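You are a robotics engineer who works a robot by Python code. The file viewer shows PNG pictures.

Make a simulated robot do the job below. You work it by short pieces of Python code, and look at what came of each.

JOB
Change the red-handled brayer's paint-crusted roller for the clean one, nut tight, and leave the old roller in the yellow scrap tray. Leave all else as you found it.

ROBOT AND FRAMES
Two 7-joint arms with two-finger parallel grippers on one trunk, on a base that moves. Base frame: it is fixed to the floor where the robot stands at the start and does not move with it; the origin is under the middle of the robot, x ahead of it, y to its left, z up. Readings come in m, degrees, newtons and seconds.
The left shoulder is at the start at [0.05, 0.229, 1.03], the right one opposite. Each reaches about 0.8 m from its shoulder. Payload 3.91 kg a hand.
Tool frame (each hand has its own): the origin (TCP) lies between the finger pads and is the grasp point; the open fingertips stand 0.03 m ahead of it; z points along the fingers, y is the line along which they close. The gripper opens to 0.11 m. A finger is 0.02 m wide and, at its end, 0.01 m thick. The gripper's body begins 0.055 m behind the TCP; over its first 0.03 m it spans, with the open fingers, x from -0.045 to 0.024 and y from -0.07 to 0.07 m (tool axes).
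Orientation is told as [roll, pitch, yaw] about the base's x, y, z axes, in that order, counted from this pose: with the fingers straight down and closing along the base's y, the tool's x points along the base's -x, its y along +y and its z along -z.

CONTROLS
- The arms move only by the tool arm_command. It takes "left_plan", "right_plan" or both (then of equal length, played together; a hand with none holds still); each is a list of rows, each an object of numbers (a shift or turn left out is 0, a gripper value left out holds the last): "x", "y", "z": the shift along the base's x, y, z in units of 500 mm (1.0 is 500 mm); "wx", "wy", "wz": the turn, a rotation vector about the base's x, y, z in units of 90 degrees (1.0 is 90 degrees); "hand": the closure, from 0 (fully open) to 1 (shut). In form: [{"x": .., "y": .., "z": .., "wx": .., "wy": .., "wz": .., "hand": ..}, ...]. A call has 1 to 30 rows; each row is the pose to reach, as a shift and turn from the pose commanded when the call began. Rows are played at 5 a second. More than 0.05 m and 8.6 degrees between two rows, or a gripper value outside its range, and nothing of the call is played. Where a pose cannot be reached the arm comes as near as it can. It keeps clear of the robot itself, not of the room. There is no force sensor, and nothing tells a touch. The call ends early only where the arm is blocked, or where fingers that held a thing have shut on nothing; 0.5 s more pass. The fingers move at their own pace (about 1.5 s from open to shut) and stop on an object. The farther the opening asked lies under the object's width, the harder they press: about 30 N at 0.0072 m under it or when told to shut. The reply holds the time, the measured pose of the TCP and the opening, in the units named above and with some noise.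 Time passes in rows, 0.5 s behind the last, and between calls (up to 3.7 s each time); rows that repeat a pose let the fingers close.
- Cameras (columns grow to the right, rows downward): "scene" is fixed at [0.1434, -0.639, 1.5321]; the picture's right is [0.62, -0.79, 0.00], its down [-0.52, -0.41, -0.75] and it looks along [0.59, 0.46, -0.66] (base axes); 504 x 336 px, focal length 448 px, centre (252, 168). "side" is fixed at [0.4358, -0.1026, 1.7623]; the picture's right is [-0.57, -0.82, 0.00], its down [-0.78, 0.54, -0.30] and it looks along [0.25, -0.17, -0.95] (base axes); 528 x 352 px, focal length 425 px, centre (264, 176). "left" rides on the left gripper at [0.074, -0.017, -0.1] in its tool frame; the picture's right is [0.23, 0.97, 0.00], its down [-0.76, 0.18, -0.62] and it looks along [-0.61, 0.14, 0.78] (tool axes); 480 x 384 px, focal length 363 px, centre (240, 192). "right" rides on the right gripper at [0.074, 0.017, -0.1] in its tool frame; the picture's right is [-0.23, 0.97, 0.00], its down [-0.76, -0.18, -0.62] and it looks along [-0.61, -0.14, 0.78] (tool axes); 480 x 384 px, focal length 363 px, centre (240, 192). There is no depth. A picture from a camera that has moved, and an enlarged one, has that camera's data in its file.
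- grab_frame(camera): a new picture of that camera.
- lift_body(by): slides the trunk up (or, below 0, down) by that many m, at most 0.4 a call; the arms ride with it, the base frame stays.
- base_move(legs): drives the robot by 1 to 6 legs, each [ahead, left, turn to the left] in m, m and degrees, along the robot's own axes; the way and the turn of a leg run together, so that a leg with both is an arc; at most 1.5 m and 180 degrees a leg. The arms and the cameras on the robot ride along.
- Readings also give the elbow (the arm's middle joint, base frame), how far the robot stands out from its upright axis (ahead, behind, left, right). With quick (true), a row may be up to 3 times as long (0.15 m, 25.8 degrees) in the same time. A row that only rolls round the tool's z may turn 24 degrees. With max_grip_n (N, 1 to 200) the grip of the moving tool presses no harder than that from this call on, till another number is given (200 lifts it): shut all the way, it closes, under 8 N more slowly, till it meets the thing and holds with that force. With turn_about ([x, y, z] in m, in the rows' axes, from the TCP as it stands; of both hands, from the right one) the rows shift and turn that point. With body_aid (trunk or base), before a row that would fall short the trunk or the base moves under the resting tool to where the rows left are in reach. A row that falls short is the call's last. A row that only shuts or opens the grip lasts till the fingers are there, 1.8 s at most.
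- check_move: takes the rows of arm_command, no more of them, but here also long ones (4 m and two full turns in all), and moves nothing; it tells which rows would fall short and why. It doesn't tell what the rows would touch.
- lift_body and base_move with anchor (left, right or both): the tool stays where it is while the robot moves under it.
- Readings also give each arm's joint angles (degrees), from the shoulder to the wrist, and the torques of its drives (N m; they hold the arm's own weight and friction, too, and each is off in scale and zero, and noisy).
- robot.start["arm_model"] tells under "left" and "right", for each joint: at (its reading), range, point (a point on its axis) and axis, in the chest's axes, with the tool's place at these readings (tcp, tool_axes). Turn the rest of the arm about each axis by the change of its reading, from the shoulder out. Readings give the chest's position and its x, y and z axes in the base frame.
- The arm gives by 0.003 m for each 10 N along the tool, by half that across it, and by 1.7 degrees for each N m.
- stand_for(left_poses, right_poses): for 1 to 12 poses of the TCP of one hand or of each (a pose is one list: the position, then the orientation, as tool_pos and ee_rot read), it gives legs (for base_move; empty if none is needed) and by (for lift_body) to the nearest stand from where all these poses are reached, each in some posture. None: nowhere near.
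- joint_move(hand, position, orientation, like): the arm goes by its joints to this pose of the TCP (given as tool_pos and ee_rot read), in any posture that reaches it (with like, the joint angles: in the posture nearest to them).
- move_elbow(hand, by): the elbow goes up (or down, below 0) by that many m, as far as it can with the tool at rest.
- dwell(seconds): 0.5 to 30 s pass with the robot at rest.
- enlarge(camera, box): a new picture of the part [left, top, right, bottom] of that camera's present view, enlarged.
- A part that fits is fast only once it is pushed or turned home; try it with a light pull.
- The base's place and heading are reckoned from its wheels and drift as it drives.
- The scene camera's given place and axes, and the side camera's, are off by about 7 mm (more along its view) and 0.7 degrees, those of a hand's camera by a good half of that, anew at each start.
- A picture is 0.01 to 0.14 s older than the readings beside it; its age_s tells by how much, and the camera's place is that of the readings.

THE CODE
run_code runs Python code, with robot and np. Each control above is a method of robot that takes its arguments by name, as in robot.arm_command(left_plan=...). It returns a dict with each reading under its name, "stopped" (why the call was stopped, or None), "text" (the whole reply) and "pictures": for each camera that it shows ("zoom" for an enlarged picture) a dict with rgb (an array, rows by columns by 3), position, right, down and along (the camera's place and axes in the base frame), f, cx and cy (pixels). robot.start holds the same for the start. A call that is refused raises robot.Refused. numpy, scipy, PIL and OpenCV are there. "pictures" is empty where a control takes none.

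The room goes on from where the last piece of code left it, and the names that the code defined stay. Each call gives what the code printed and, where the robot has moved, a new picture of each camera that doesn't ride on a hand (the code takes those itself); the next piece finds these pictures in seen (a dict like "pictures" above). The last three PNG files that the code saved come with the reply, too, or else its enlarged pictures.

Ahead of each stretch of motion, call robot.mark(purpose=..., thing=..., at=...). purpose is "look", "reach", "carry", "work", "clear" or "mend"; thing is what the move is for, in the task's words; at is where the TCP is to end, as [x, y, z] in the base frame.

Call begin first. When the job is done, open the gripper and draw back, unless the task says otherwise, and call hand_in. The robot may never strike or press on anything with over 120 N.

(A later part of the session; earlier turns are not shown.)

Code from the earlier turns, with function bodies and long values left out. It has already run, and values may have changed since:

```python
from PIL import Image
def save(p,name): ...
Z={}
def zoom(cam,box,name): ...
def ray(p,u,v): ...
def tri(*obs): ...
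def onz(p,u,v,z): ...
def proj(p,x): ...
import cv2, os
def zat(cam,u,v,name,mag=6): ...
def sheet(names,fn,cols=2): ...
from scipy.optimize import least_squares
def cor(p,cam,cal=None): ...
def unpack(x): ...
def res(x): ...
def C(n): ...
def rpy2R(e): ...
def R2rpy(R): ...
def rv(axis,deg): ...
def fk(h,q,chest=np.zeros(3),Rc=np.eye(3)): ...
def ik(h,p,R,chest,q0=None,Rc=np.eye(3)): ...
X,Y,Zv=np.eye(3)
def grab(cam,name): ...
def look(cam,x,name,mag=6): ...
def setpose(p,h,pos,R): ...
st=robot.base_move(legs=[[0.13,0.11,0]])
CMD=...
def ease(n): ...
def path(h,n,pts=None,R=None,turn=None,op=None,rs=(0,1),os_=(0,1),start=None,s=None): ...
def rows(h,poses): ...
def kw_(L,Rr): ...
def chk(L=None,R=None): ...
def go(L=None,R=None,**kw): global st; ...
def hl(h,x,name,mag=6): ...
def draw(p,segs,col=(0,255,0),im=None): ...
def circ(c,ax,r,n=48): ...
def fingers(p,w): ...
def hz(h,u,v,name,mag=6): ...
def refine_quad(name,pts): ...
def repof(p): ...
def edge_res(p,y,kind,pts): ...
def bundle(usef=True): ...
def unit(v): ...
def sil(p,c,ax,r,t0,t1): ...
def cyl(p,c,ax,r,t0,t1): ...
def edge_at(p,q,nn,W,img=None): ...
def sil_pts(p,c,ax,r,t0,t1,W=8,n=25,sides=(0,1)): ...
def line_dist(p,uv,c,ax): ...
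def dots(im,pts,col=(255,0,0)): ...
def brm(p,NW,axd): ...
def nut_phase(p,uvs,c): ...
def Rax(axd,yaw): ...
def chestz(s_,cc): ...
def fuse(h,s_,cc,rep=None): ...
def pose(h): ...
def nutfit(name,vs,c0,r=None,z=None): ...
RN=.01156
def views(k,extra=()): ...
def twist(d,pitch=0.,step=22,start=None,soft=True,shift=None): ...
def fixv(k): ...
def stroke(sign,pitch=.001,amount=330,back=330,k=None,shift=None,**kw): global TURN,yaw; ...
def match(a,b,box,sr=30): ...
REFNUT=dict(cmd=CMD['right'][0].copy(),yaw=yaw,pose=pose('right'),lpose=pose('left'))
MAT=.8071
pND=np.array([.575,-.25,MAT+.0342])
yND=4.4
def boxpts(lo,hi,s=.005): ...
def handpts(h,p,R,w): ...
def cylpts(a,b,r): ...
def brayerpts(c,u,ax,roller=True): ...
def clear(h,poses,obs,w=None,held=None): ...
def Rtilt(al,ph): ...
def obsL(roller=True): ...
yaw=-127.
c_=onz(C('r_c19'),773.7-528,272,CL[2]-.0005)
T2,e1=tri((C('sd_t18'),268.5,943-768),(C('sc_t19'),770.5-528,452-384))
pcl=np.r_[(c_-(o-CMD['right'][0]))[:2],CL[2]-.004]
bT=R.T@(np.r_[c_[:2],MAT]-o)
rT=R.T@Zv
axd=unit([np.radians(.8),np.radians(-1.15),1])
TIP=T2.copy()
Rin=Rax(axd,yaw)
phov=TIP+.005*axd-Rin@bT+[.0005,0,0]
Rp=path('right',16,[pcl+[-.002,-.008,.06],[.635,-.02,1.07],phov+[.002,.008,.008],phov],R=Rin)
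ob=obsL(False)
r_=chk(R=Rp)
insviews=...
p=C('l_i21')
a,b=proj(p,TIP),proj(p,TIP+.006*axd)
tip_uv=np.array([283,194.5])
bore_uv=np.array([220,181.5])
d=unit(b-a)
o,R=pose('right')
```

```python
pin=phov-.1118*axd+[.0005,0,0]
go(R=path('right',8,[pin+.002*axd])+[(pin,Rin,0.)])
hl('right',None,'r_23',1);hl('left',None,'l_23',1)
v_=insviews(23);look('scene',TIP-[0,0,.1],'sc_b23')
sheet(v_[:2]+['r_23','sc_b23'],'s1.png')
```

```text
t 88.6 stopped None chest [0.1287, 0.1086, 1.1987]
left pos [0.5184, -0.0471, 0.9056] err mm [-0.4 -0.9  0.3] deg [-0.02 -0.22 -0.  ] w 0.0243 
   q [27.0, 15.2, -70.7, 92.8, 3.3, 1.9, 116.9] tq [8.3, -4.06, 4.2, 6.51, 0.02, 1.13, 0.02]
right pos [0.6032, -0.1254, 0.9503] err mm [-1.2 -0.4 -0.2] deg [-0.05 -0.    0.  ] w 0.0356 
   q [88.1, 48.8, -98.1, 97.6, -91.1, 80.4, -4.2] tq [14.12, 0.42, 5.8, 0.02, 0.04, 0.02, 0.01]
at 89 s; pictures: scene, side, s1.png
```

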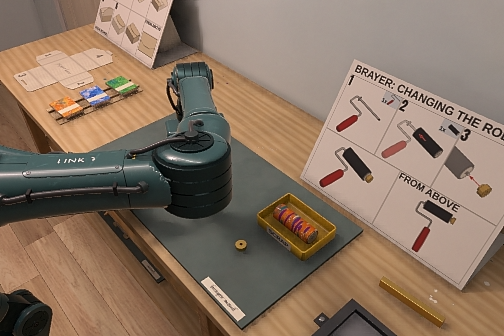

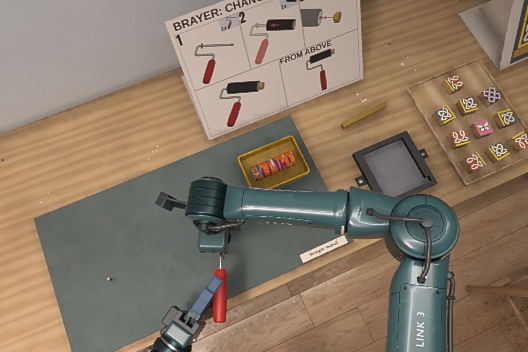

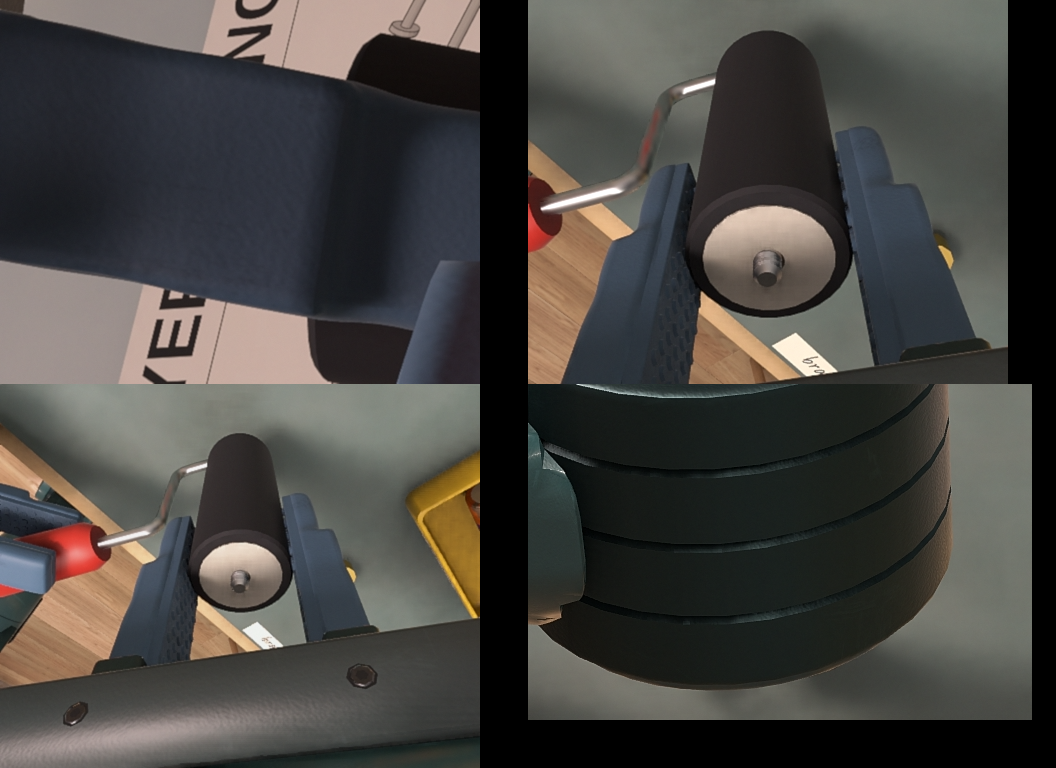

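```python
hz('right',240,195,'r_t23',6)
p0=CMD['right'][0];RN_=Rax(Zv,yND)
Rp=[(p0,Rin,.052)]+path('right',3,[p0+axd*.04],start=(p0,Rin,.052),s=np.array([.2,.58,1]))
Rp+=path('right',20,[p0+[0,-.012,.062],[.585,-.225,.995],pND+[0,0,.07],pND+[0,0,.02]],R=RN_,op=.04,rs=(0,.93),os_=(.5,1),start=Rp[-1],s=np.r_[np.arange(1,19)/19.,.985,1])
ob=obsL(True);clear('right',Rp,ob)
r_=chk(R=Rp)
if 'every row' in r_['text']:
    robot.mark(purpose='reach',thing="nut",at=pND.round(4).tolist())
    go(R=Rp);yaw=yND
    a_=fixv(24);hl('right',pND-[0,0,.02],'r_n24',5);look('side',TIP,'sd_t24');look('scene',TIP-[0,0,.02],'sc_t24')
    sheet(['l_z24','r_n24','sd_t24','sc_t24','l_z14','r_t23'],'s1.png')
```

```text
{('fing', 'br'): (0.0075, 1), ('fing', 'left'): (0.0463, 0), ('body', 'br'): (0.0348, 21), ('fing', 'mat'): (0.0242, 23)}
every row is in reach
t 94.2 stopped None chest [0.1287, 0.1093, 1.2011]
left pos [0.5183, -0.047, 0.9054] err mm [-0.5 -0.8  0.1] deg [ 0.04 -0.09  0.  ] w 0.0243 
   q [27.0, 15.2, -70.7, 92.6, 3.3, 2.0, 116.9] tq [9.17, -4.15, 4.78, 6.79, -0.01, 1.29, -0.01]
right pos [0.5731, -0.2508, 0.8626] err mm [-1.9 -0.8  1.3] deg [-0.02  0.2  -0.1 ] w 0.0404 
   q [78.2, 63.2, -101.7, 94.6, -97.4, 68.5, -151.0] tq [11.54, 1.97, 5.06, 0.42, 0.06, 0.01, 0.07]
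at 94 s; pictures: scene, side, s1.png
```

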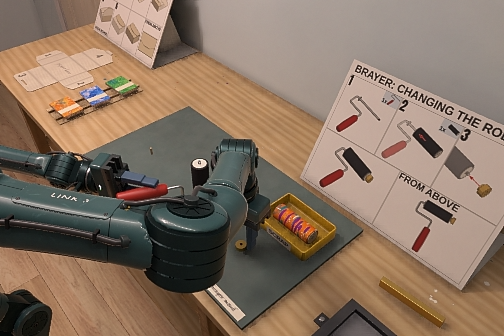

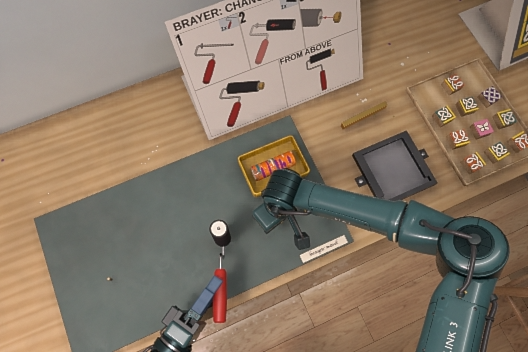

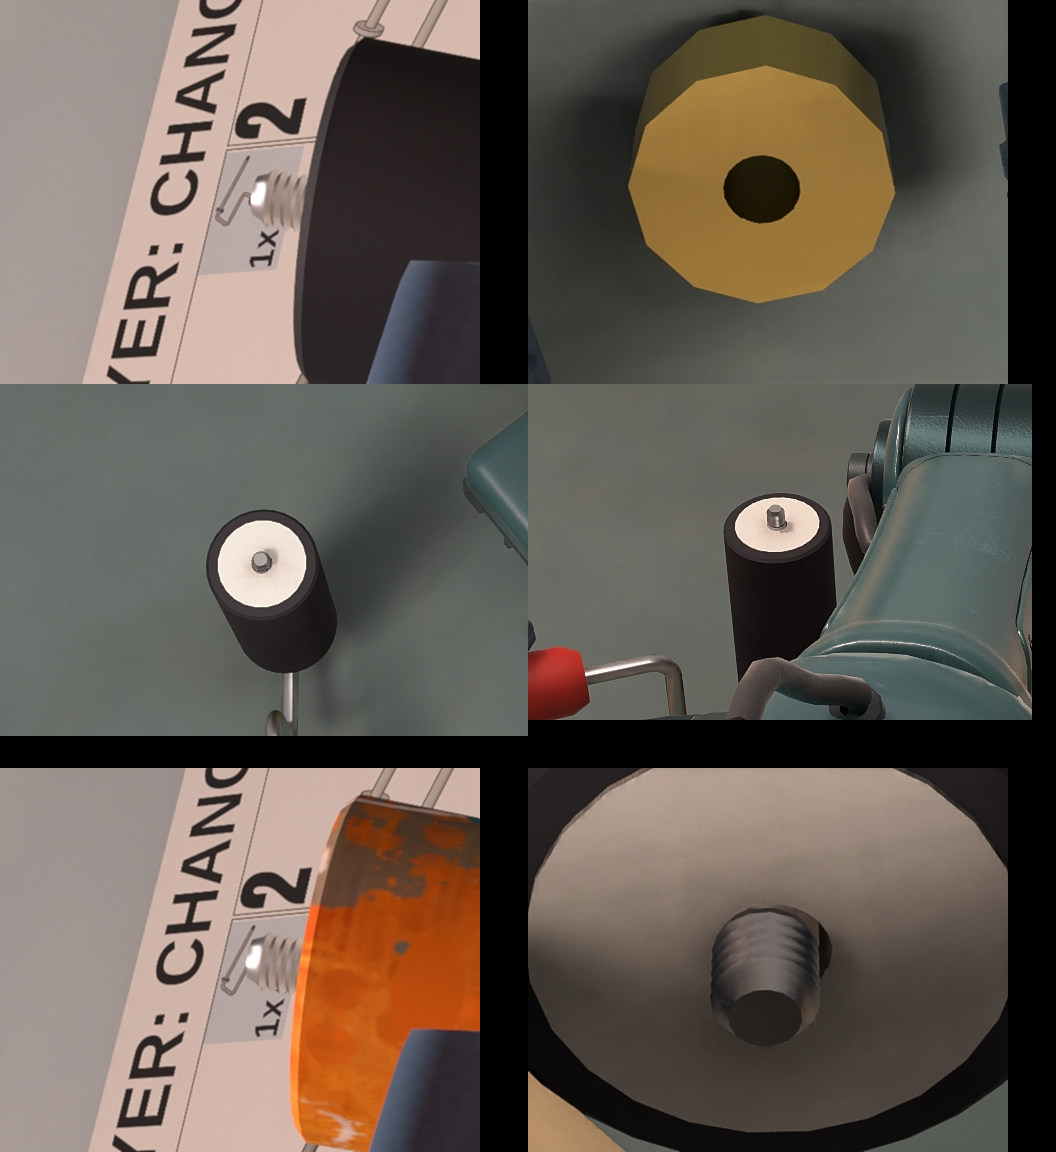

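```python
vs=np.array([(766,66),(836,84),(882,130),(895,190),(873,251),(823,290),(758,303),(693,287),(646,244),(628,185),(645,125),(696,81)])-[528,0]
nf=nutfit('r_n24',vs,pND-[0,0,.02],r=RN);nf2=nutfit('r_n24',vs,pND-[0,0,.02],z=MAT+.015)
TIP,e1=tri((C('sd_t24'),260,559.5-384),(C('sc_t24'),775-528,509.5-384));print(TIP,e1)
o,R=pose('right');print(o-CMD['right'][0])
pg=np.r_[((nf[:3]+nf2[:3])/2-(o-CMD['right'][0]))[:2],pND[2]];print(pg-pND)
robot.mark(purpose='reach',thing="nut",at=pg.round(4).tolist())
go(R=path('right',3,[pg])+[(pg,RN_,0.)])
a_=fixv(25)
assert abs(st['right_gripper_width']-.0215)<.001
m_=match('r_z13','r_z25',(180,200,300,295));print(m_)
yaw=33.;Rn=Rax(axd,yaw);ph2=TIP+axd*(.0347+.003)+[.0005,0,0];print(ph2,REFNUT['cmd'])
Rp=path('right',15,[pg+[0,0,.06],[.586,-.21,.992],ph2+[-.002,-.008,.009],ph2],R=Rn,rs=(.2,.85))
clear('right',Rp,ob,w=.022,held=cylpts([0,0,.02],[0,0,.035],.011))
r_=chk(R=Rp)
if 'every row' in r_['text']:
    robot.mark(purpose='carry',thing="nut",at=ph2.round(4).tolist())
    go(R=Rp)
    a_+=fixv(26);hz('right',240,110,'r_c26',2.2);p=C('r_c26')
    sheet(a_+['l_z13',draw(p,cyl(p,TIP,axd,.018,-.105,-.0085))],'s1.png')
```

```text
nut [ 0.5745 -0.2504  0.8216] vertex yaw -10.0 r 0.01156 rms 0.076 in tool mm [-0.39 -0.15 39.94]
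nut [ 0.5742 -0.2504  0.8221] vertex yaw -10.0 r 0.01152 rms 0.076 in tool mm [-0.14 -0.09 39.48]
[ 0.6037 -0.1243  0.9577] [0.0, 0.0]
[-0.0007 -0.0003  0.0003]
[ 0.0001 -0.0001  0.    ]
t 95.9 stopped None chest [0.1284, 0.1098, 1.1999]
left pos [0.5183, -0.047, 0.9054] err mm [-0.5 -0.8  0.1] deg [ 0.04 -0.09  0.  ] w 0.0243 
   q [27.1, 15.3, -70.8, 92.8, 3.4, 1.7, 117.0] tq [8.58, -4.22, 4.75, 6.69, -0.02, 1.24, 0.0]
right pos [0.574, -0.2493, 0.8425] err mm [-1.1  0.8  1.2] deg [ 0.08  0.21 -0.2 ] w 0.0216 
   q [78.1, 61.6, -104.9, 92.7, -97.3, 65.2, -150.9] tq [11.25, 2.34, 4.62, 0.55, 0.14, 0.12, 0.02]
[ -1.3643 -10.7036   0.9806]
[ 0.6047 -0.125   0.9953] [ 0.6039 -0.1251  0.9924]
{('fing', 'mat'): (0.01, 0), ('body', 'br'): (0.0339, 3), ('held', 'mat'): (0.005, 0), ('fing', 'br'): (0.0098, 14), ('held', 'br'): (0.0071, 14)}
every row is in reach
t 99.2 stopped None chest [0.1289, 0.1093, 1.1948]
left pos [0.5183, -0.0471, 0.9054] err mm [-0.5 -0.9  0.1] deg [ 0.04 -0.09  0.  ] w 0.0243 
   q [27.4, 15.4, -70.8, 93.6, 3.5, 1.0, 117.1] tq [9.36, -3.51, 4.62, 6.59, -0.01, 1.28, 0.01]
right pos [0.6037, -0.1272, 0.9959] err mm [-1.  -2.2  0.6] deg [ 0.3 -0.1 -0.1] w 0.0216 
   q [94.1, 49.6, -97.3, 98.9, -86.5, 84.9, -164.1] tq [13.85, 0.27, 5.67, -0.05, 0.08, -0.01, 0.04]
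at 99 s; pictures: scene, side, s1.png
```

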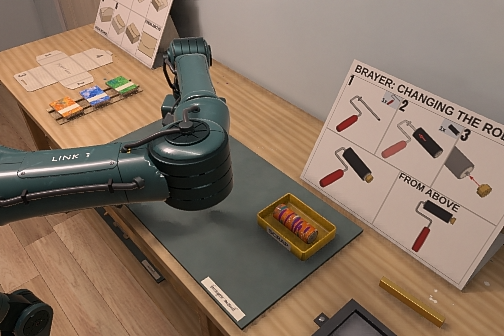

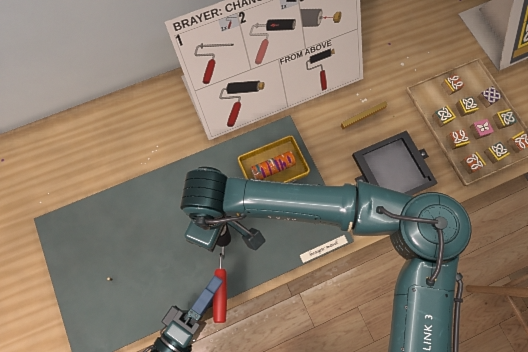

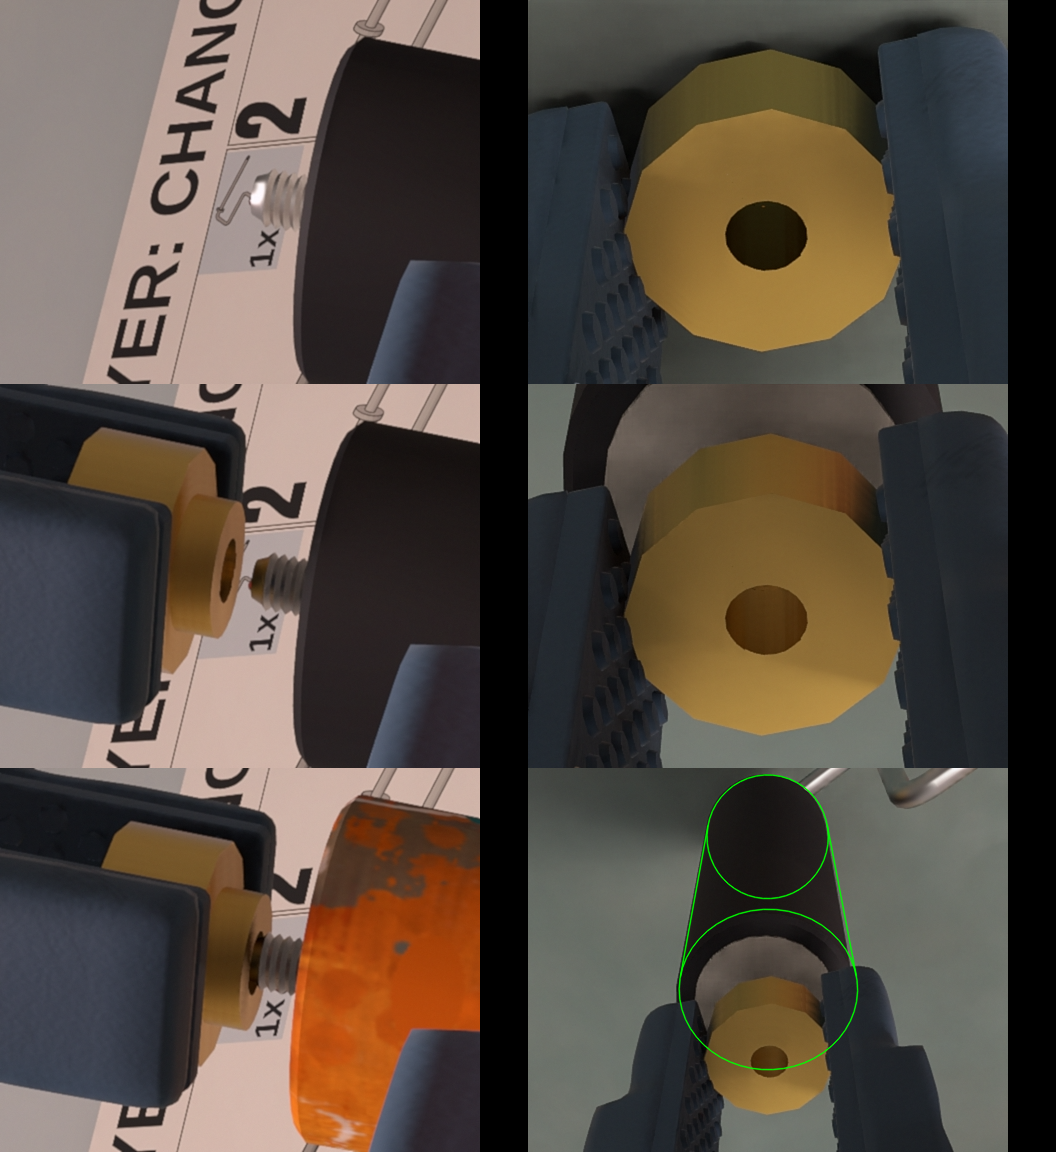

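```python
p=C('r_c26');o,R=pose('right');E=sil_pts(p,TIP,axd,.018,-.10,-.025,6)
s=least_squares(lambda x:[(line_dist(p,uv,TIP+R[:,1]*x[0],unit(axd+R[:,1]*x[1]))-x[2])*1000 for uv in E],[0,0,.018],loss='cauchy',f_scale=.1)
print(s.x[0]*1000,np.degrees(s.x[1]),s.x[2],'roller axis in tool',R.T@(TIP+R[:,1]*s.x[0]-o)*1000)
ry=(R.T@(TIP+R[:,1]*s.x[0]-o))[1]
ps=CMD['right'][0]-axd*.0050+R[:,1]*np.clip(ry+.0002,-.0008,.0008)+rv(Zv,53)@X*.0003
robot.mark(purpose='work',thing="nut",at=ps.round(4).tolist())
go(R=[(ps+axd*.0025,Rn,0.),(ps+axd*.001,Rn,0.),(ps,Rn,0.)])
sheet(fixv(27)+['l_z12','r_z12'],'s1.png')
```

```text
-0.7042558654374237 -0.1259145317297588 0.017905400501037706 roller axis in tool [-0.549  -1.1086 37.7074]
t 100.5 stopped None chest [0.1288, 0.1092, 1.1948]
left pos [0.5177, -0.0472, 0.9051] err mm [-1.1 -1.  -0.2] deg [ 0.04 -0.09  0.  ] w 0.0243 
   q [27.3, 15.4, -70.7, 93.5, 3.5, 1.1, 117.1] tq [9.17, -4.31, 5.82, 6.78, -0.04, 1.5, 0.0]
right pos [0.6039, -0.1258, 0.9903] err mm [-1.4 -0.4 -0. ] deg [ 0.25 -0.01 -0.1 ] w 0.0216 
   q [93.6, 49.4, -97.4, 98.6, -86.9, 84.4, -164.3] tq [14.13, -0.04, 5.09, -0.11, -0.1, 0.15, 0.05]
at 100 s; pictures: scene, side, s1.png
```

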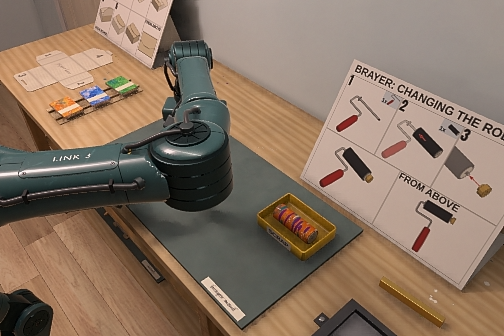

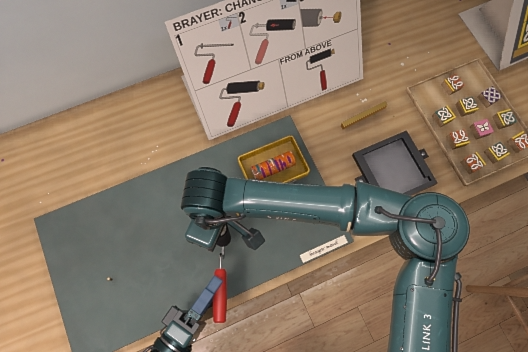

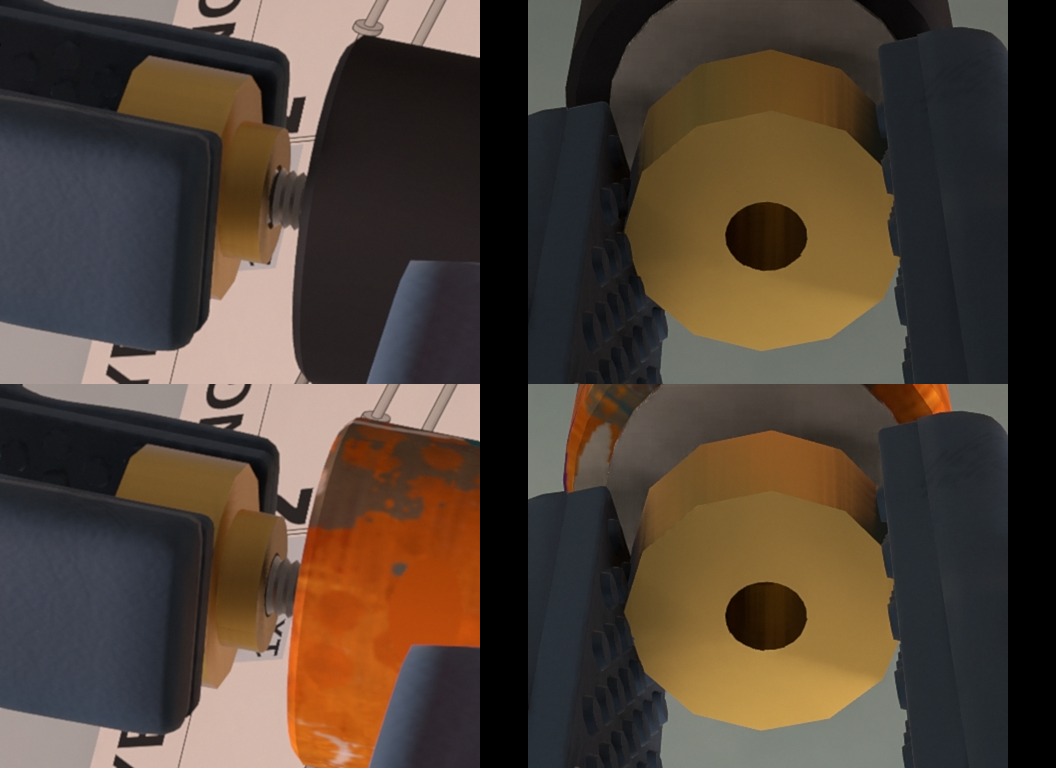

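```python
robot.mark(purpose='work',thing="nut",at=(CMD['right'][0]-axd*.001).round(4).tolist())
go(R=twist(-329,.0012,step=20));yaw-=329;TURN=-329
sheet(['l_z27','r_z27']+fixv(28),'s1.png')
```

```text
t 104.9 stopped None chest [0.1287, 0.1093, 1.195]
left pos [0.5179, -0.0475, 0.9053] err mm [-0.9 -1.3  0. ] deg [ 0.04 -0.09  0.  ] w 0.0243 
   q [27.2, 15.3, -70.6, 93.4, 3.6, 1.3, 117.0] tq [9.05, -4.52, 5.37, 7.04, 0.16, 1.48, 0.18]
right pos [0.6033, -0.1261, 0.9906] err mm [-2.  -0.7  1.4] deg [ 0.05  0.06 -0.09] w 0.0216 
   q [98.0, 48.7, -103.6, 98.4, -84.4, 81.4, 164.6] tq [14.5, -0.41, 5.45, -0.58, -0.04, 0.04, 0.02]
at 105 s; pictures: scene, side, s1.png
```

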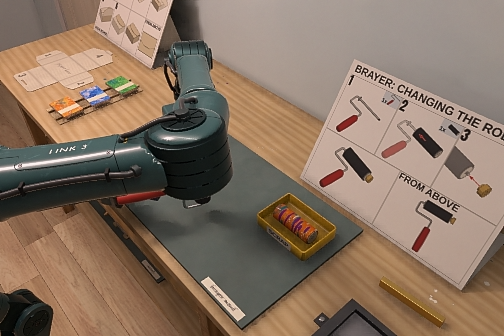

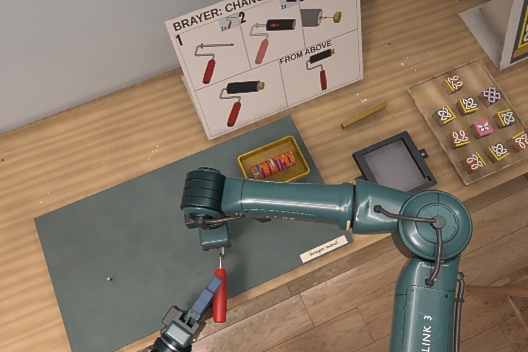

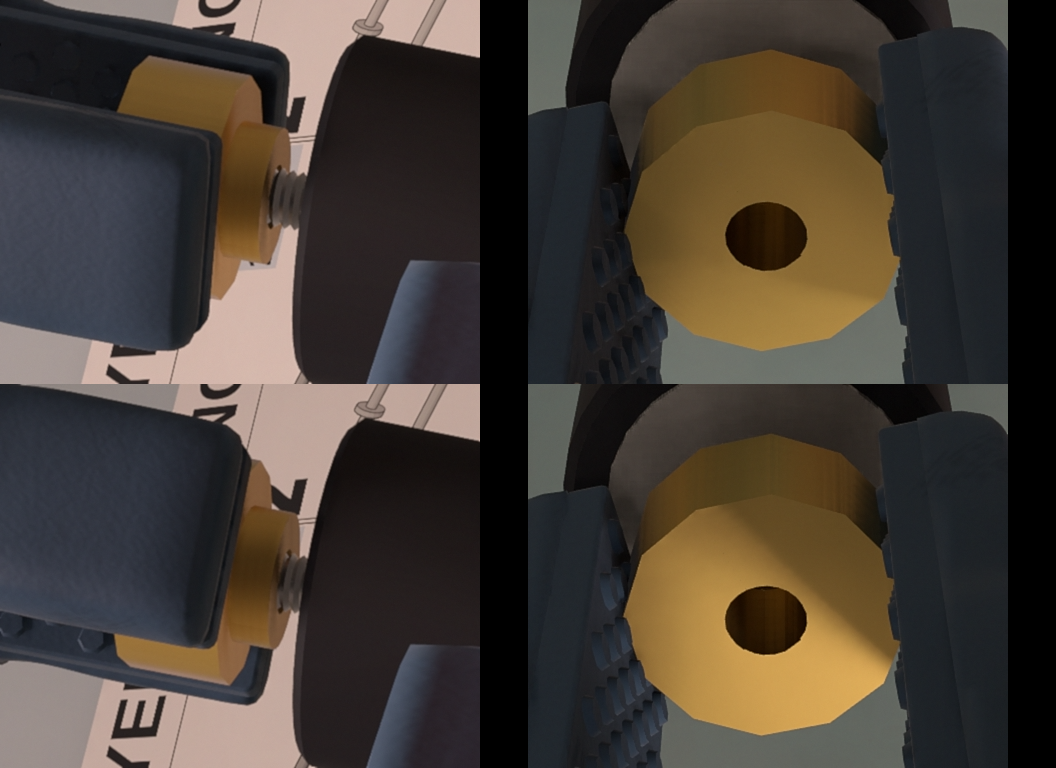

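```python
stroke(-1);a_=fixv(29)
stroke(-1);a_+=fixv(30)
sheet(a_,'s1.png')
Image.fromarray(cv2.resize(np.hstack([Z[n]['rgb'][100:290,220:340] for n in['l_z8','l_z9','l_z29','l_z30']]),None,fx=3,fy=3,interpolation=cv2.INTER_CUBIC)).save('a.png')
```

```text
t 109.5 stopped None chest [0.1288, 0.1092, 1.1949]
left pos [0.5182, -0.0473, 0.9052] err mm [-0.6 -1.1 -0.1] deg [-0.09 -0.04  0.1 ] w 0.0243 
   q [27.2, 15.3, -70.6, 93.3, 3.7, 1.4, 117.1] tq [9.05, -4.63, 5.42, 7.04, -0.27, 1.43, -0.22]
right pos [0.6032, -0.1264, 0.9904] err mm [-2.1 -1.   1.2] deg [ 0.01 -0.02  0.1 ] w 0.0216 
   q [93.1, 49.4, -97.1, 98.5, -87.3, 84.7, -165.3] tq [14.16, 0.61, 5.6, 0.02, 0.04, 0.0, 0.07]
t 113.2 stopped None chest [0.1293, 0.1103, 1.192]
left pos [0.5177, -0.0472, 0.905] err mm [-1.1 -1.  -0.3] deg [ 0.04 -0.09  0.2 ] w 0.0243 
   q [27.2, 15.4, -70.5, 94.1, 3.6, 0.6, 116.9] tq [9.23, -4.99, 4.95, 7.18, -0.12, 1.41, -0.04]
right pos [0.6049, -0.1268, 0.9884] err mm [-0.4 -1.5  0.1] deg [0.05 0.06 0.21] w 0.0216 
   q [98.8, 48.8, -104.3, 98.6, -83.9, 81.3, 164.4] tq [13.34, -0.97, 5.59, -0.76, 0.22, 0.0, -0.01]
t 117.7 stopped None chest [0.1287, 0.1102, 1.1955]
left pos [0.5177, -0.0473, 0.9053] err mm [-1.1 -1.1  0. ] deg [ 0.13 -0.06  0.1 ] w 0.0243 
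   q [27.2, 15.4, -70.7, 93.5, 3.6, 1.1, 116.9] tq [9.25, -3.9, 5.15, 6.7, -0.01, 1.4, 0.04]
right pos [0.6037, -0.1248, 0.9887] err mm [-1.6  0.5  0.4] deg [ 0.01  0.34 -0.1 ] w 0.0215 
   q [93.0, 49.2, -97.1, 98.1, -87.1, 84.8, -165.4] tq [14.05, -0.02, 5.64, -0.3, 0.13, 0.07, 0.06]
t 121.3 stopped None chest [0.1291, 0.109, 1.1942]
left pos [0.5177, -0.0476, 0.9053] err mm [-1.1 -1.4  0. ] deg [ 0.35 -0.07  0.  ] w 0.0243 
   q [27.5, 15.4, -70.9, 93.6, 6.4, 1.0, 114.2] tq [9.47, -3.45, 4.85, 6.92, -0.07, 1.41, 0.02]
right pos [0.6044, -0.1264, 0.9884] err mm [-0.8 -1.1  1. ] deg [ 0.32  0.15 -0.09] w 0.0215 
   q [97.4, 48.9, -103.1, 98.4, -84.6, 81.5, 164.4] tq [13.73, 0.5, 5.73, -0.5, -0.12, -0.06, 0.04]
at 121 s; pictures: scene, side, s1.png, a.png
```

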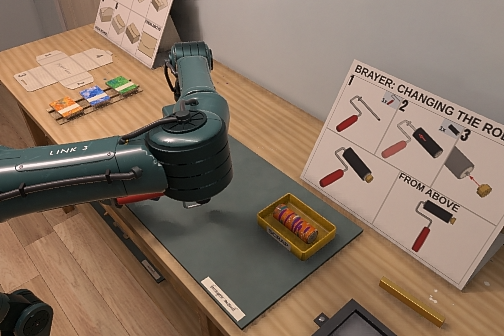

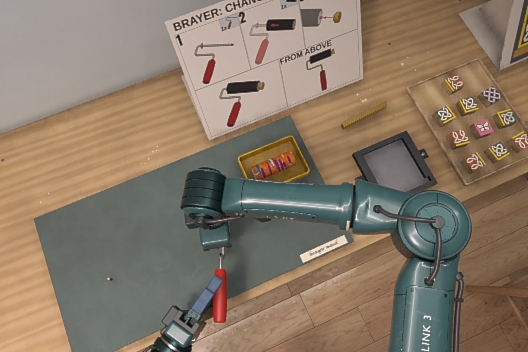

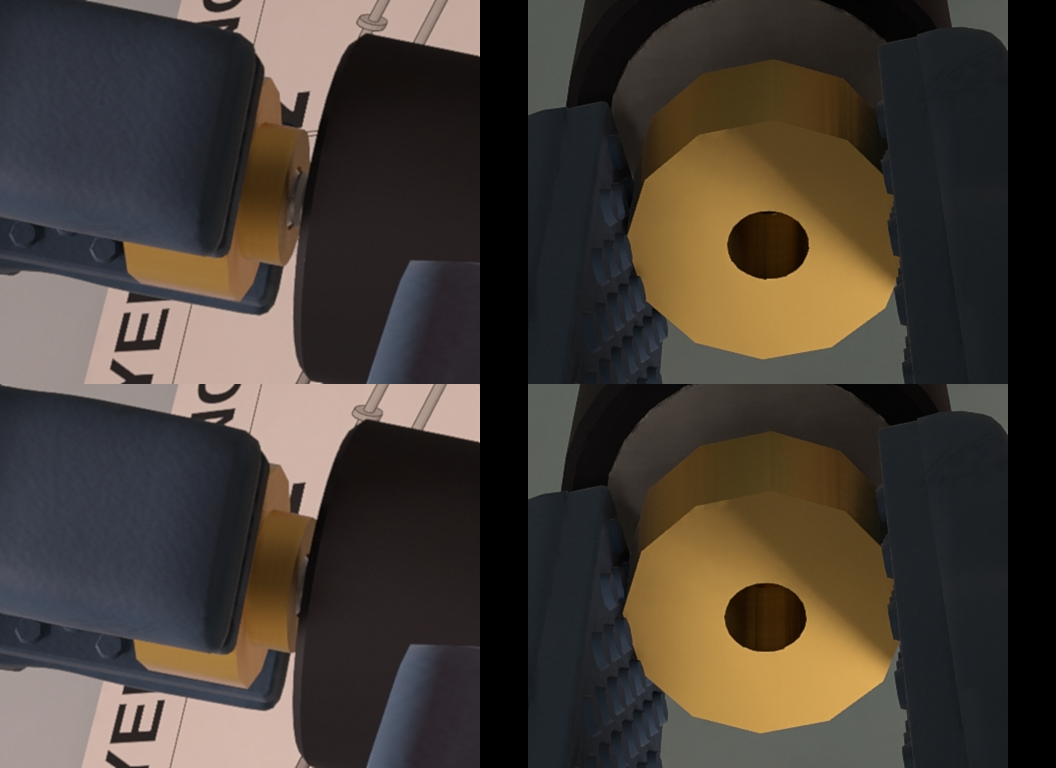

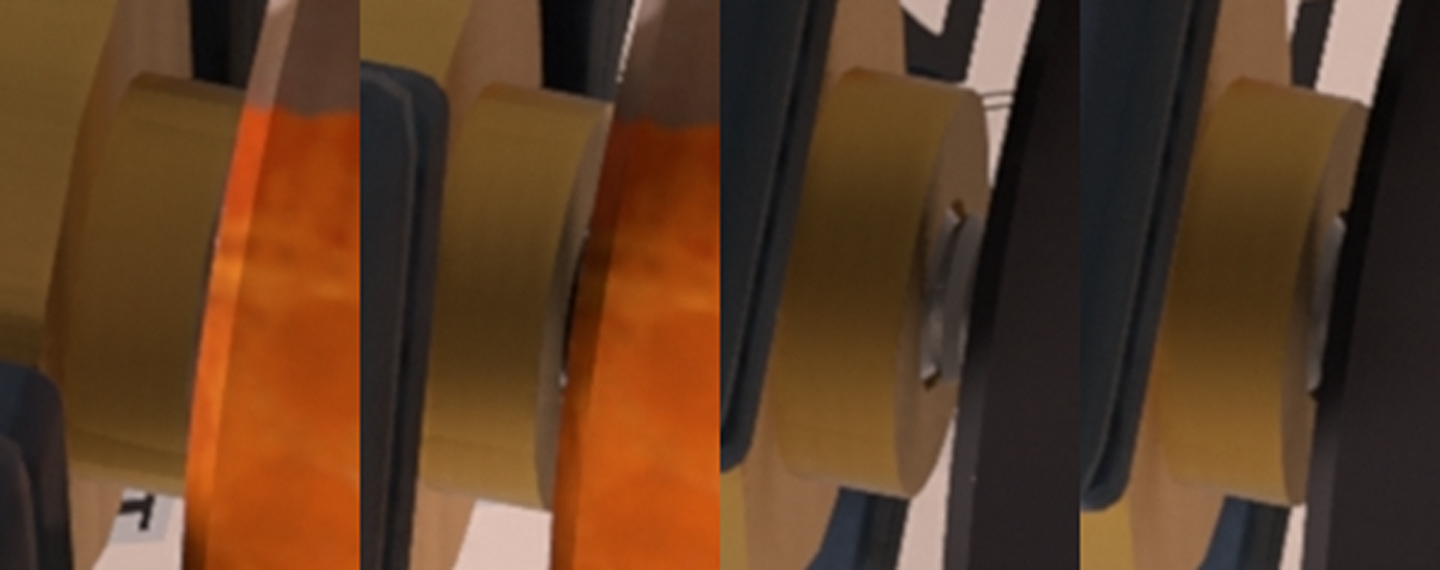

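```python
stroke(-1);a_=fixv(31)
sheet(a_,'s1.png')
Image.fromarray(cv2.resize(np.hstack([Z[n]['rgb'][100:290,220:340] for n in['l_z8','l_z9','l_z30','l_z31']]),None,fx=3,fy=3,interpolation=cv2.INTER_CUBIC)).save('a.png')
```

```text
t 125.8 stopped None chest [0.1298, 0.1098, 1.196]
left pos [0.518, -0.0474, 0.9054] err mm [-0.8 -1.2  0.1] deg [-0.  0.  0.] w 0.0243 
   q [27.3, 15.3, -70.7, 93.4, 3.7, 1.1, 116.9] tq [8.78, -3.82, 4.55, 6.6, 0.0, 1.35, -0.02]
right pos [0.6054, -0.1255, 0.9878] err mm [ 0.2 -0.2  0.4] deg [0.12 0.18 0.1 ] w 0.0214 
   q [92.5, 49.2, -96.8, 98.2, -87.5, 84.7, -165.5] tq [14.04, 0.89, 5.64, -0.71, -0.08, 0.07, 0.05]
t 129.5 stopped None chest [0.1297, 0.1097, 1.1956]
left pos [0.5176, -0.0475, 0.9055] err mm [-1.2 -1.3  0.2] deg [-0.06 -0.13 -0.  ] w 0.0243 
   q [27.2, 15.4, -70.7, 93.4, 3.6, 1.2, 116.8] tq [8.72, -3.51, 4.67, 6.55, 0.02, 1.25, 0.06]
right pos [0.6031, -0.1257, 0.9874] err mm [-2.1 -0.4  0.9] deg [ 0.27  0.06 -0.29] w 0.0212 
   q [96.9, 49.0, -102.8, 98.5, -85.0, 81.4, 164.8] tq [14.9, 0.4, 5.97, -0.69, -0.05, 0.18, -0.04]
at 129 s; pictures: scene, side, s1.png, a.png
```

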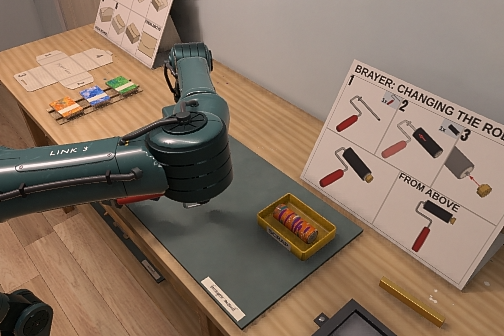

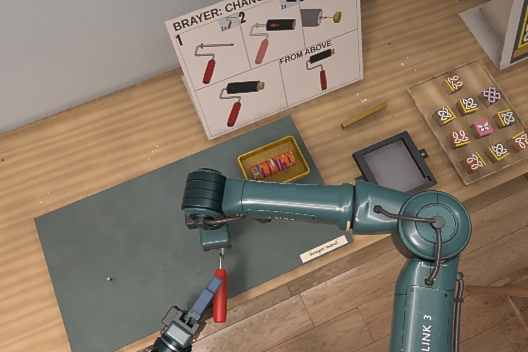

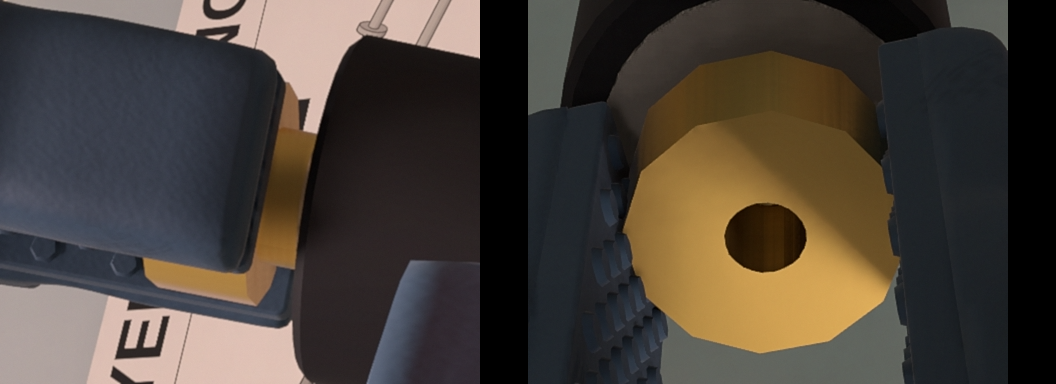

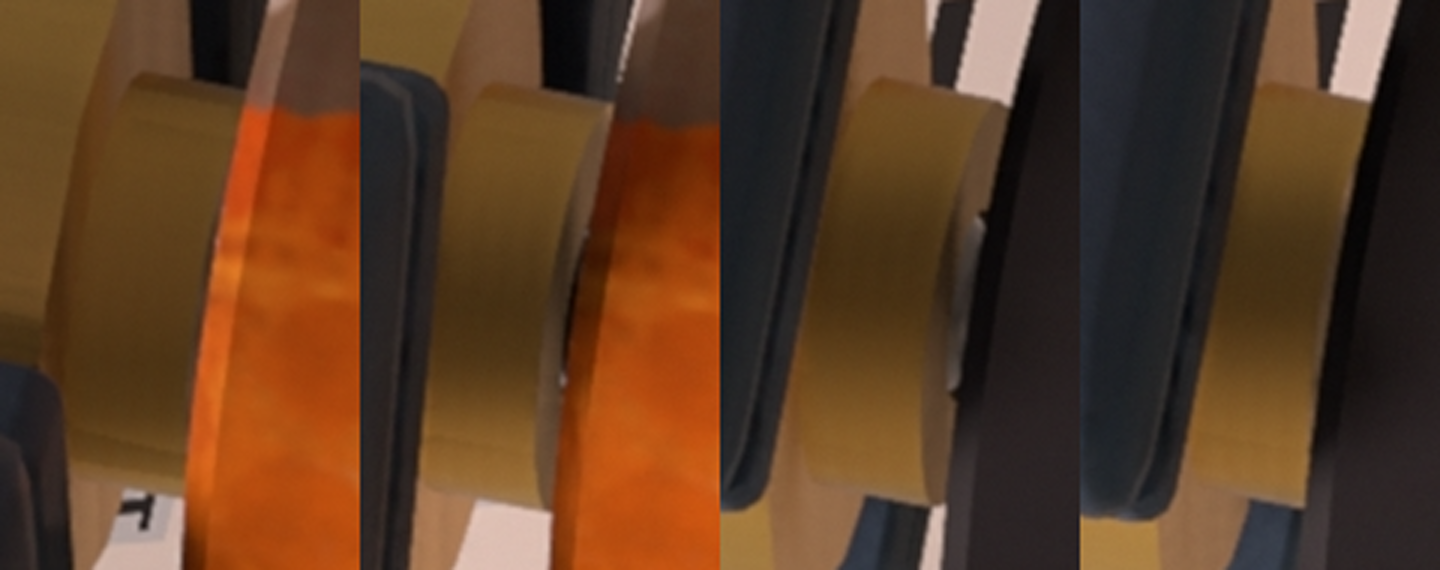

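```python
stroke(-1,amount=95,back=210,pitch=.0008);a_=fixv(32)
sheet(['l_z31','r_z31']+a_,'s1.png')
```

```text
t 133.0 stopped None chest [0.1293, 0.11, 1.195]
left pos [0.518, -0.0472, 0.9053] err mm [-0.8 -1.   0. ] deg [-0.   0.   0.1] w 0.0243 
   q [27.2, 15.4, -70.6, 93.5, 3.7, 1.0, 116.9] tq [8.52, -4.56, 4.52, 6.62, -0.08, 1.44, -0.08]
right pos [0.6038, -0.1254, 0.9875] err mm [-1.4 -0.1  1. ] deg [-0.02  0.18  0.21] w 0.0212 
   q [94.2, 49.0, -98.9, 98.3, -86.7, 83.8, -45.4] tq [14.19, -0.12, 5.64, -0.7, 0.03, 0.0, 0.07]
t 134.7 stopped None chest [0.1278, 0.1102, 1.1959]
left pos [0.5176, -0.0473, 0.9053] err mm [-1.2 -1.1  0. ] deg [-0.09 -0.04  0.1 ] w 0.0243 
   q [27.1, 15.4, -70.6, 93.4, 3.6, 1.3, 116.8] tq [8.72, -4.12, 5.12, 7.0, -0.04, 1.52, -0.05]
right pos [0.6034, -0.1257, 0.9874] err mm [-1.8 -0.4  1.1] deg [ 0.27  0.28 -0.31] w 0.0212 
   q [95.0, 49.1, -100.2, 98.3, -86.0, 82.9, 49.7] tq [14.2, -0.28, 5.47, -0.6, 0.14, 0.12, 0.08]
at 135 s; pictures: scene, side, s1.png
```

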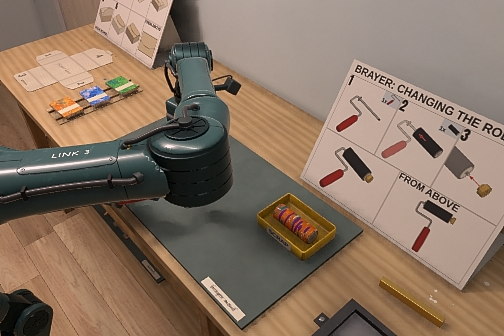

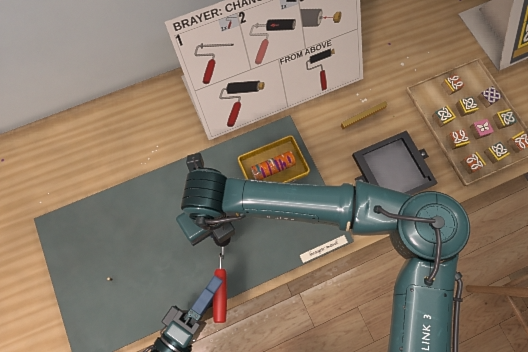

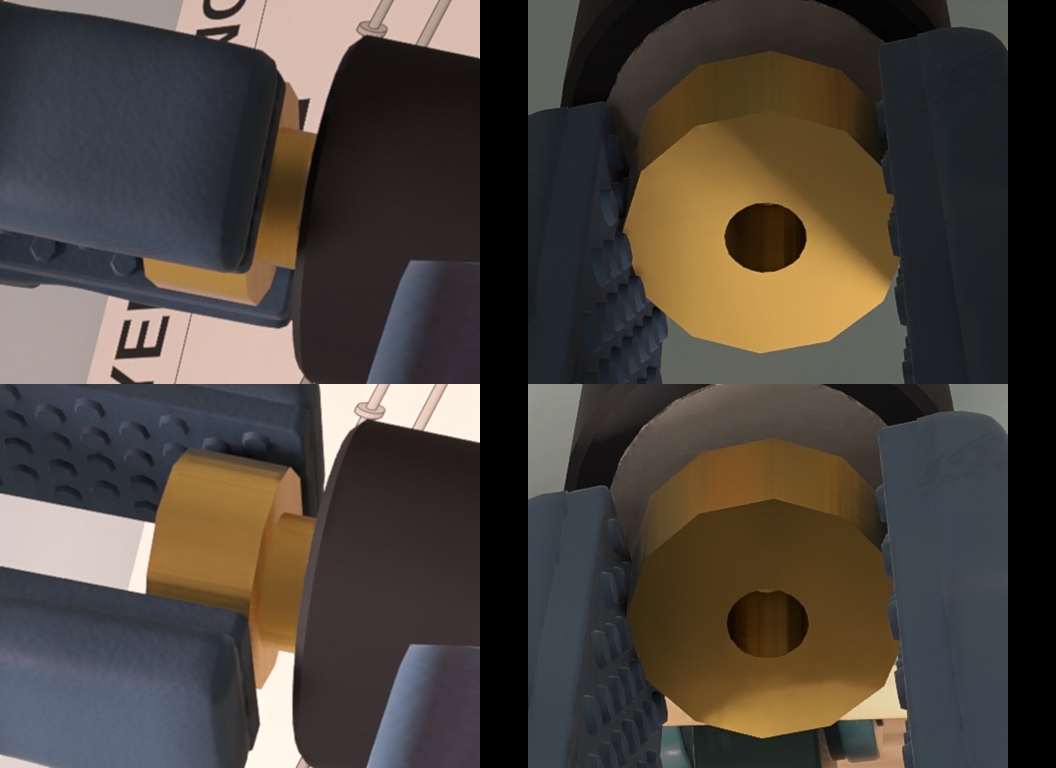

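```python
def slip(a,b):
    t=match(a,b,(205,100,285,135),25);m=match(a,b,(190,200,290,285),25);return t,m,np.degrees((t[0]-m[0])/135)
kk=32
def tstep(d):
    global yaw,TURN,kk
    go(R=twist(-d,.0008));yaw-=d;TURN-=d;kk+=1;fixv(kk);s_=slip('r_z32','r_z%d'%kk);print('TURN',TURN,'slip',s_,'brayer',match('l_z32','l_z%d'%kk,(335,25,420,80)));return s_
robot.mark(purpose='work',thing="nut",at=CMD['right'][0].round(4).tolist())
for i in range(5):
    s_=tstep(12)
    if st['stopped'] or abs(st['right_joint torques'][6])>.15 or abs(s_[2])>2.5: break
sheet(['l_z%d'%(kk-1),'r_z%d'%(kk-1),'l_z%d'%kk,'r_z%d'%kk],'s1.png')
```

```text
t 135.3 stopped None chest [0.1278, 0.1102, 1.1959]
left pos [0.5177, -0.0472, 0.9053] err mm [-1.1 -1.   0. ] deg [ 0.04 -0.09  0.  ] w 0.0243 
   q [27.2, 15.4, -70.7, 93.4, 3.6, 1.2, 116.8] tq [9.19, -3.74, 4.96, 7.1, 0.08, 1.46, 0.03]
right pos [0.6033, -0.1258, 0.9874] err mm [-1.9 -0.5  1.2] deg [0.27 0.   0.19] w 0.0212 
   q [94.9, 49.2, -100.0, 98.5, -86.2, 82.8, 61.5] tq [13.46, 0.1, 5.77, -0.34, 0.09, -0.01, 0.1]
TURN -1426 slip (array([-0.6054, -0.4061,  0.9766]), array([-0.1423, -0.3185,  0.8034]), np.float64(-0.19656276345969198)) brayer [ 0.2701 -0.0098  0.9949]
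t 135.8 stopped None chest [0.1278, 0.1102, 1.1959]
left pos [0.5177, -0.0472, 0.9053] err mm [-1.1 -1.   0. ] deg [ 0.13 -0.06 -0.1 ] w 0.0243 
   q [27.3, 15.4, -70.8, 93.4, 3.7, 1.3, 116.9] tq [9.33, -3.64, 4.78, 7.07, -0.14, 1.33, -0.08]
right pos [0.6048, -0.1249, 0.9871] err mm [-0.4  0.4  0.9] deg [0.26 0.09 0.19] w 0.0212 
   q [94.8, 49.3, -99.9, 98.4, -86.2, 82.9, 73.3] tq [13.55, 0.29, 5.94, -0.2, 0.03, -0.22, 0.14]
TURN -1438 slip (array([-2.8173, -0.388 ,  0.8832]), array([-0.2348, -0.2715,  0.8581]), np.float64(-1.096062388608281)) brayer [ 0.1767 -0.2572  0.9867]
t 136.4 stopped None chest [0.1285, 0.1101, 1.2006]
left pos [0.5175, -0.0459, 0.9044] err mm [-1.3  0.3 -0.9] deg [-0.04  0.09 -0.1 ] w 0.0243 
   q [26.9, 15.4, -70.6, 92.8, 3.6, 2.0, 116.8] tq [9.07, -5.17, 4.64, 7.19, -0.21, 1.45, -0.13]
right pos [0.6039, -0.1268, 0.9869] err mm [-1.3 -1.5  0.7] deg [0.09 0.02 0.39] w 0.022 
   q [94.8, 49.1, -100.5, 98.4, -86.5, 82.4, 85.2] tq [13.41, -0.53, 6.23, -0.33, 0.55, -0.49, 0.25]
TURN -1450 slip (array([ 25.    , -16.6864,  -0.0519]), array([2.0139, 7.1236, 0.8531]), np.float64(9.755613370581848)) brayer [  1.9072 -11.9799   0.9835]
at 136 s; pictures: scene, side, s1.png
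```

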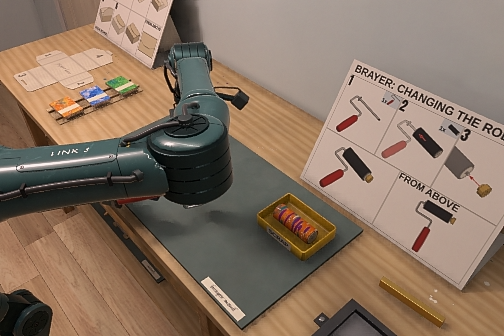

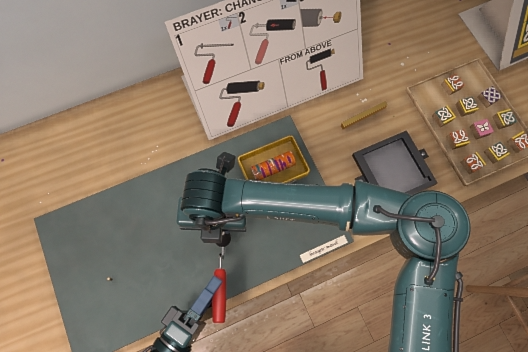

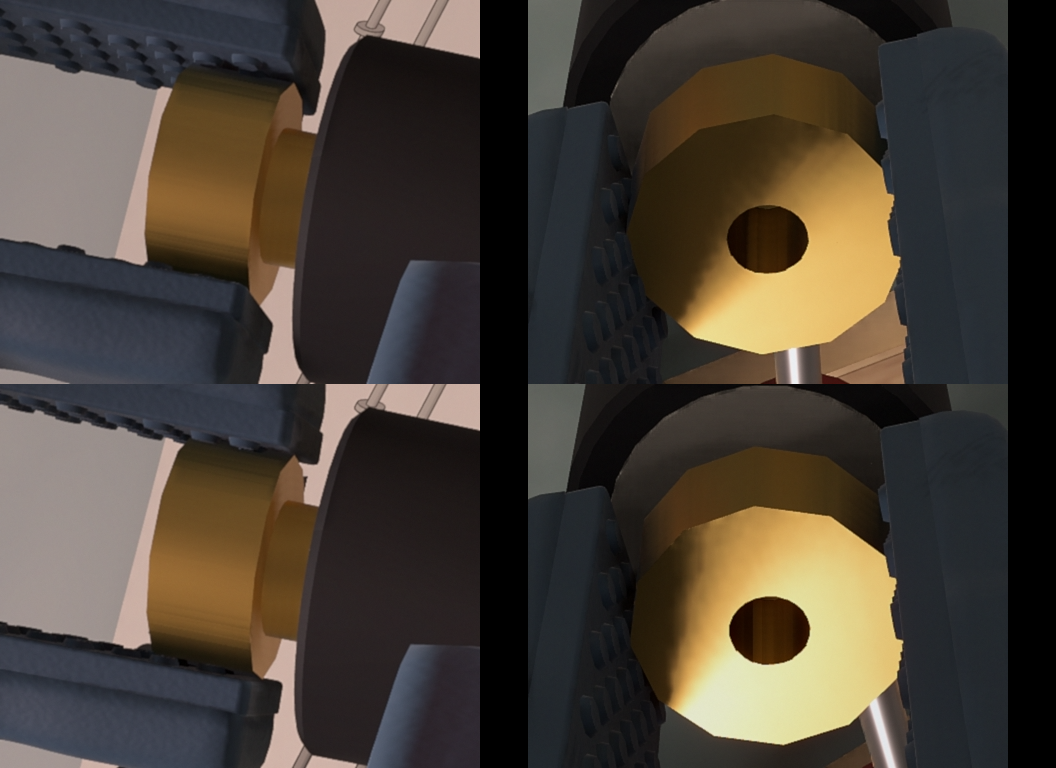

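```python
vs=np.array([(756,506),(829,516),(885,553),(847,724),(783,745),(714,738),(657,706),(632,654),(689,529)])-[528,384]
nutfit('r_z35',vs,TIP+[0,0,.0095],r=RN)
vs=np.array([(773,114),(847,132),(833,336),(763,354),(694,338),(644,297),(697,130)])-[528,0]
nutfit('r_z34',vs,TIP+[0,0,.0095],r=RN)
tstep(9)
sheet(['l_z%d'%(kk-1),'r_z%d'%(kk-1),'l_z%d'%kk,'r_z%d'%kk],'s1.png')
```

```text
nut [ 0.6035 -0.1246  0.9666] vertex yaw -12.5 r 0.01156 rms 0.314 in tool mm [-0.97 -0.03 19.97]
nut [ 0.6035 -0.1245  0.9657] vertex yaw -9.0 r 0.01156 rms 0.157 in tool mm [-0.7  -0.17 20.99]
t 136.9 stopped None chest [0.1284, 0.11, 1.2006]
left pos [0.5174, -0.0457, 0.905] err mm [-1.4  0.5 -0.3] deg [ 0.06  0.13 -0.  ] w 0.0243 
   q [26.9, 15.3, -70.6, 92.9, 3.6, 1.7, 116.8] tq [8.27, -5.19, 4.77, 7.54, -0.23, 1.49, -0.15]
right pos [0.6037, -0.1272, 0.9869] err mm [-1.5 -1.9  0.7] deg [ 0.07 -0.04  0.4 ] w 0.022 
   q [94.7, 49.3, -100.4, 98.6, -86.6, 82.3, 94.3] tq [13.55, -0.51, 5.9, -0.47, 0.19, -0.2, 0.22]
TURN -1459 slip (array([ 25.    , -22.3129,   0.0121]), array([0.5708, 3.3885, 0.8075]), np.float64(10.368069483897518)) brayer [  1.5866 -12.0346   0.978 ]
at 137 s; pictures: scene, side, s1.png
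```

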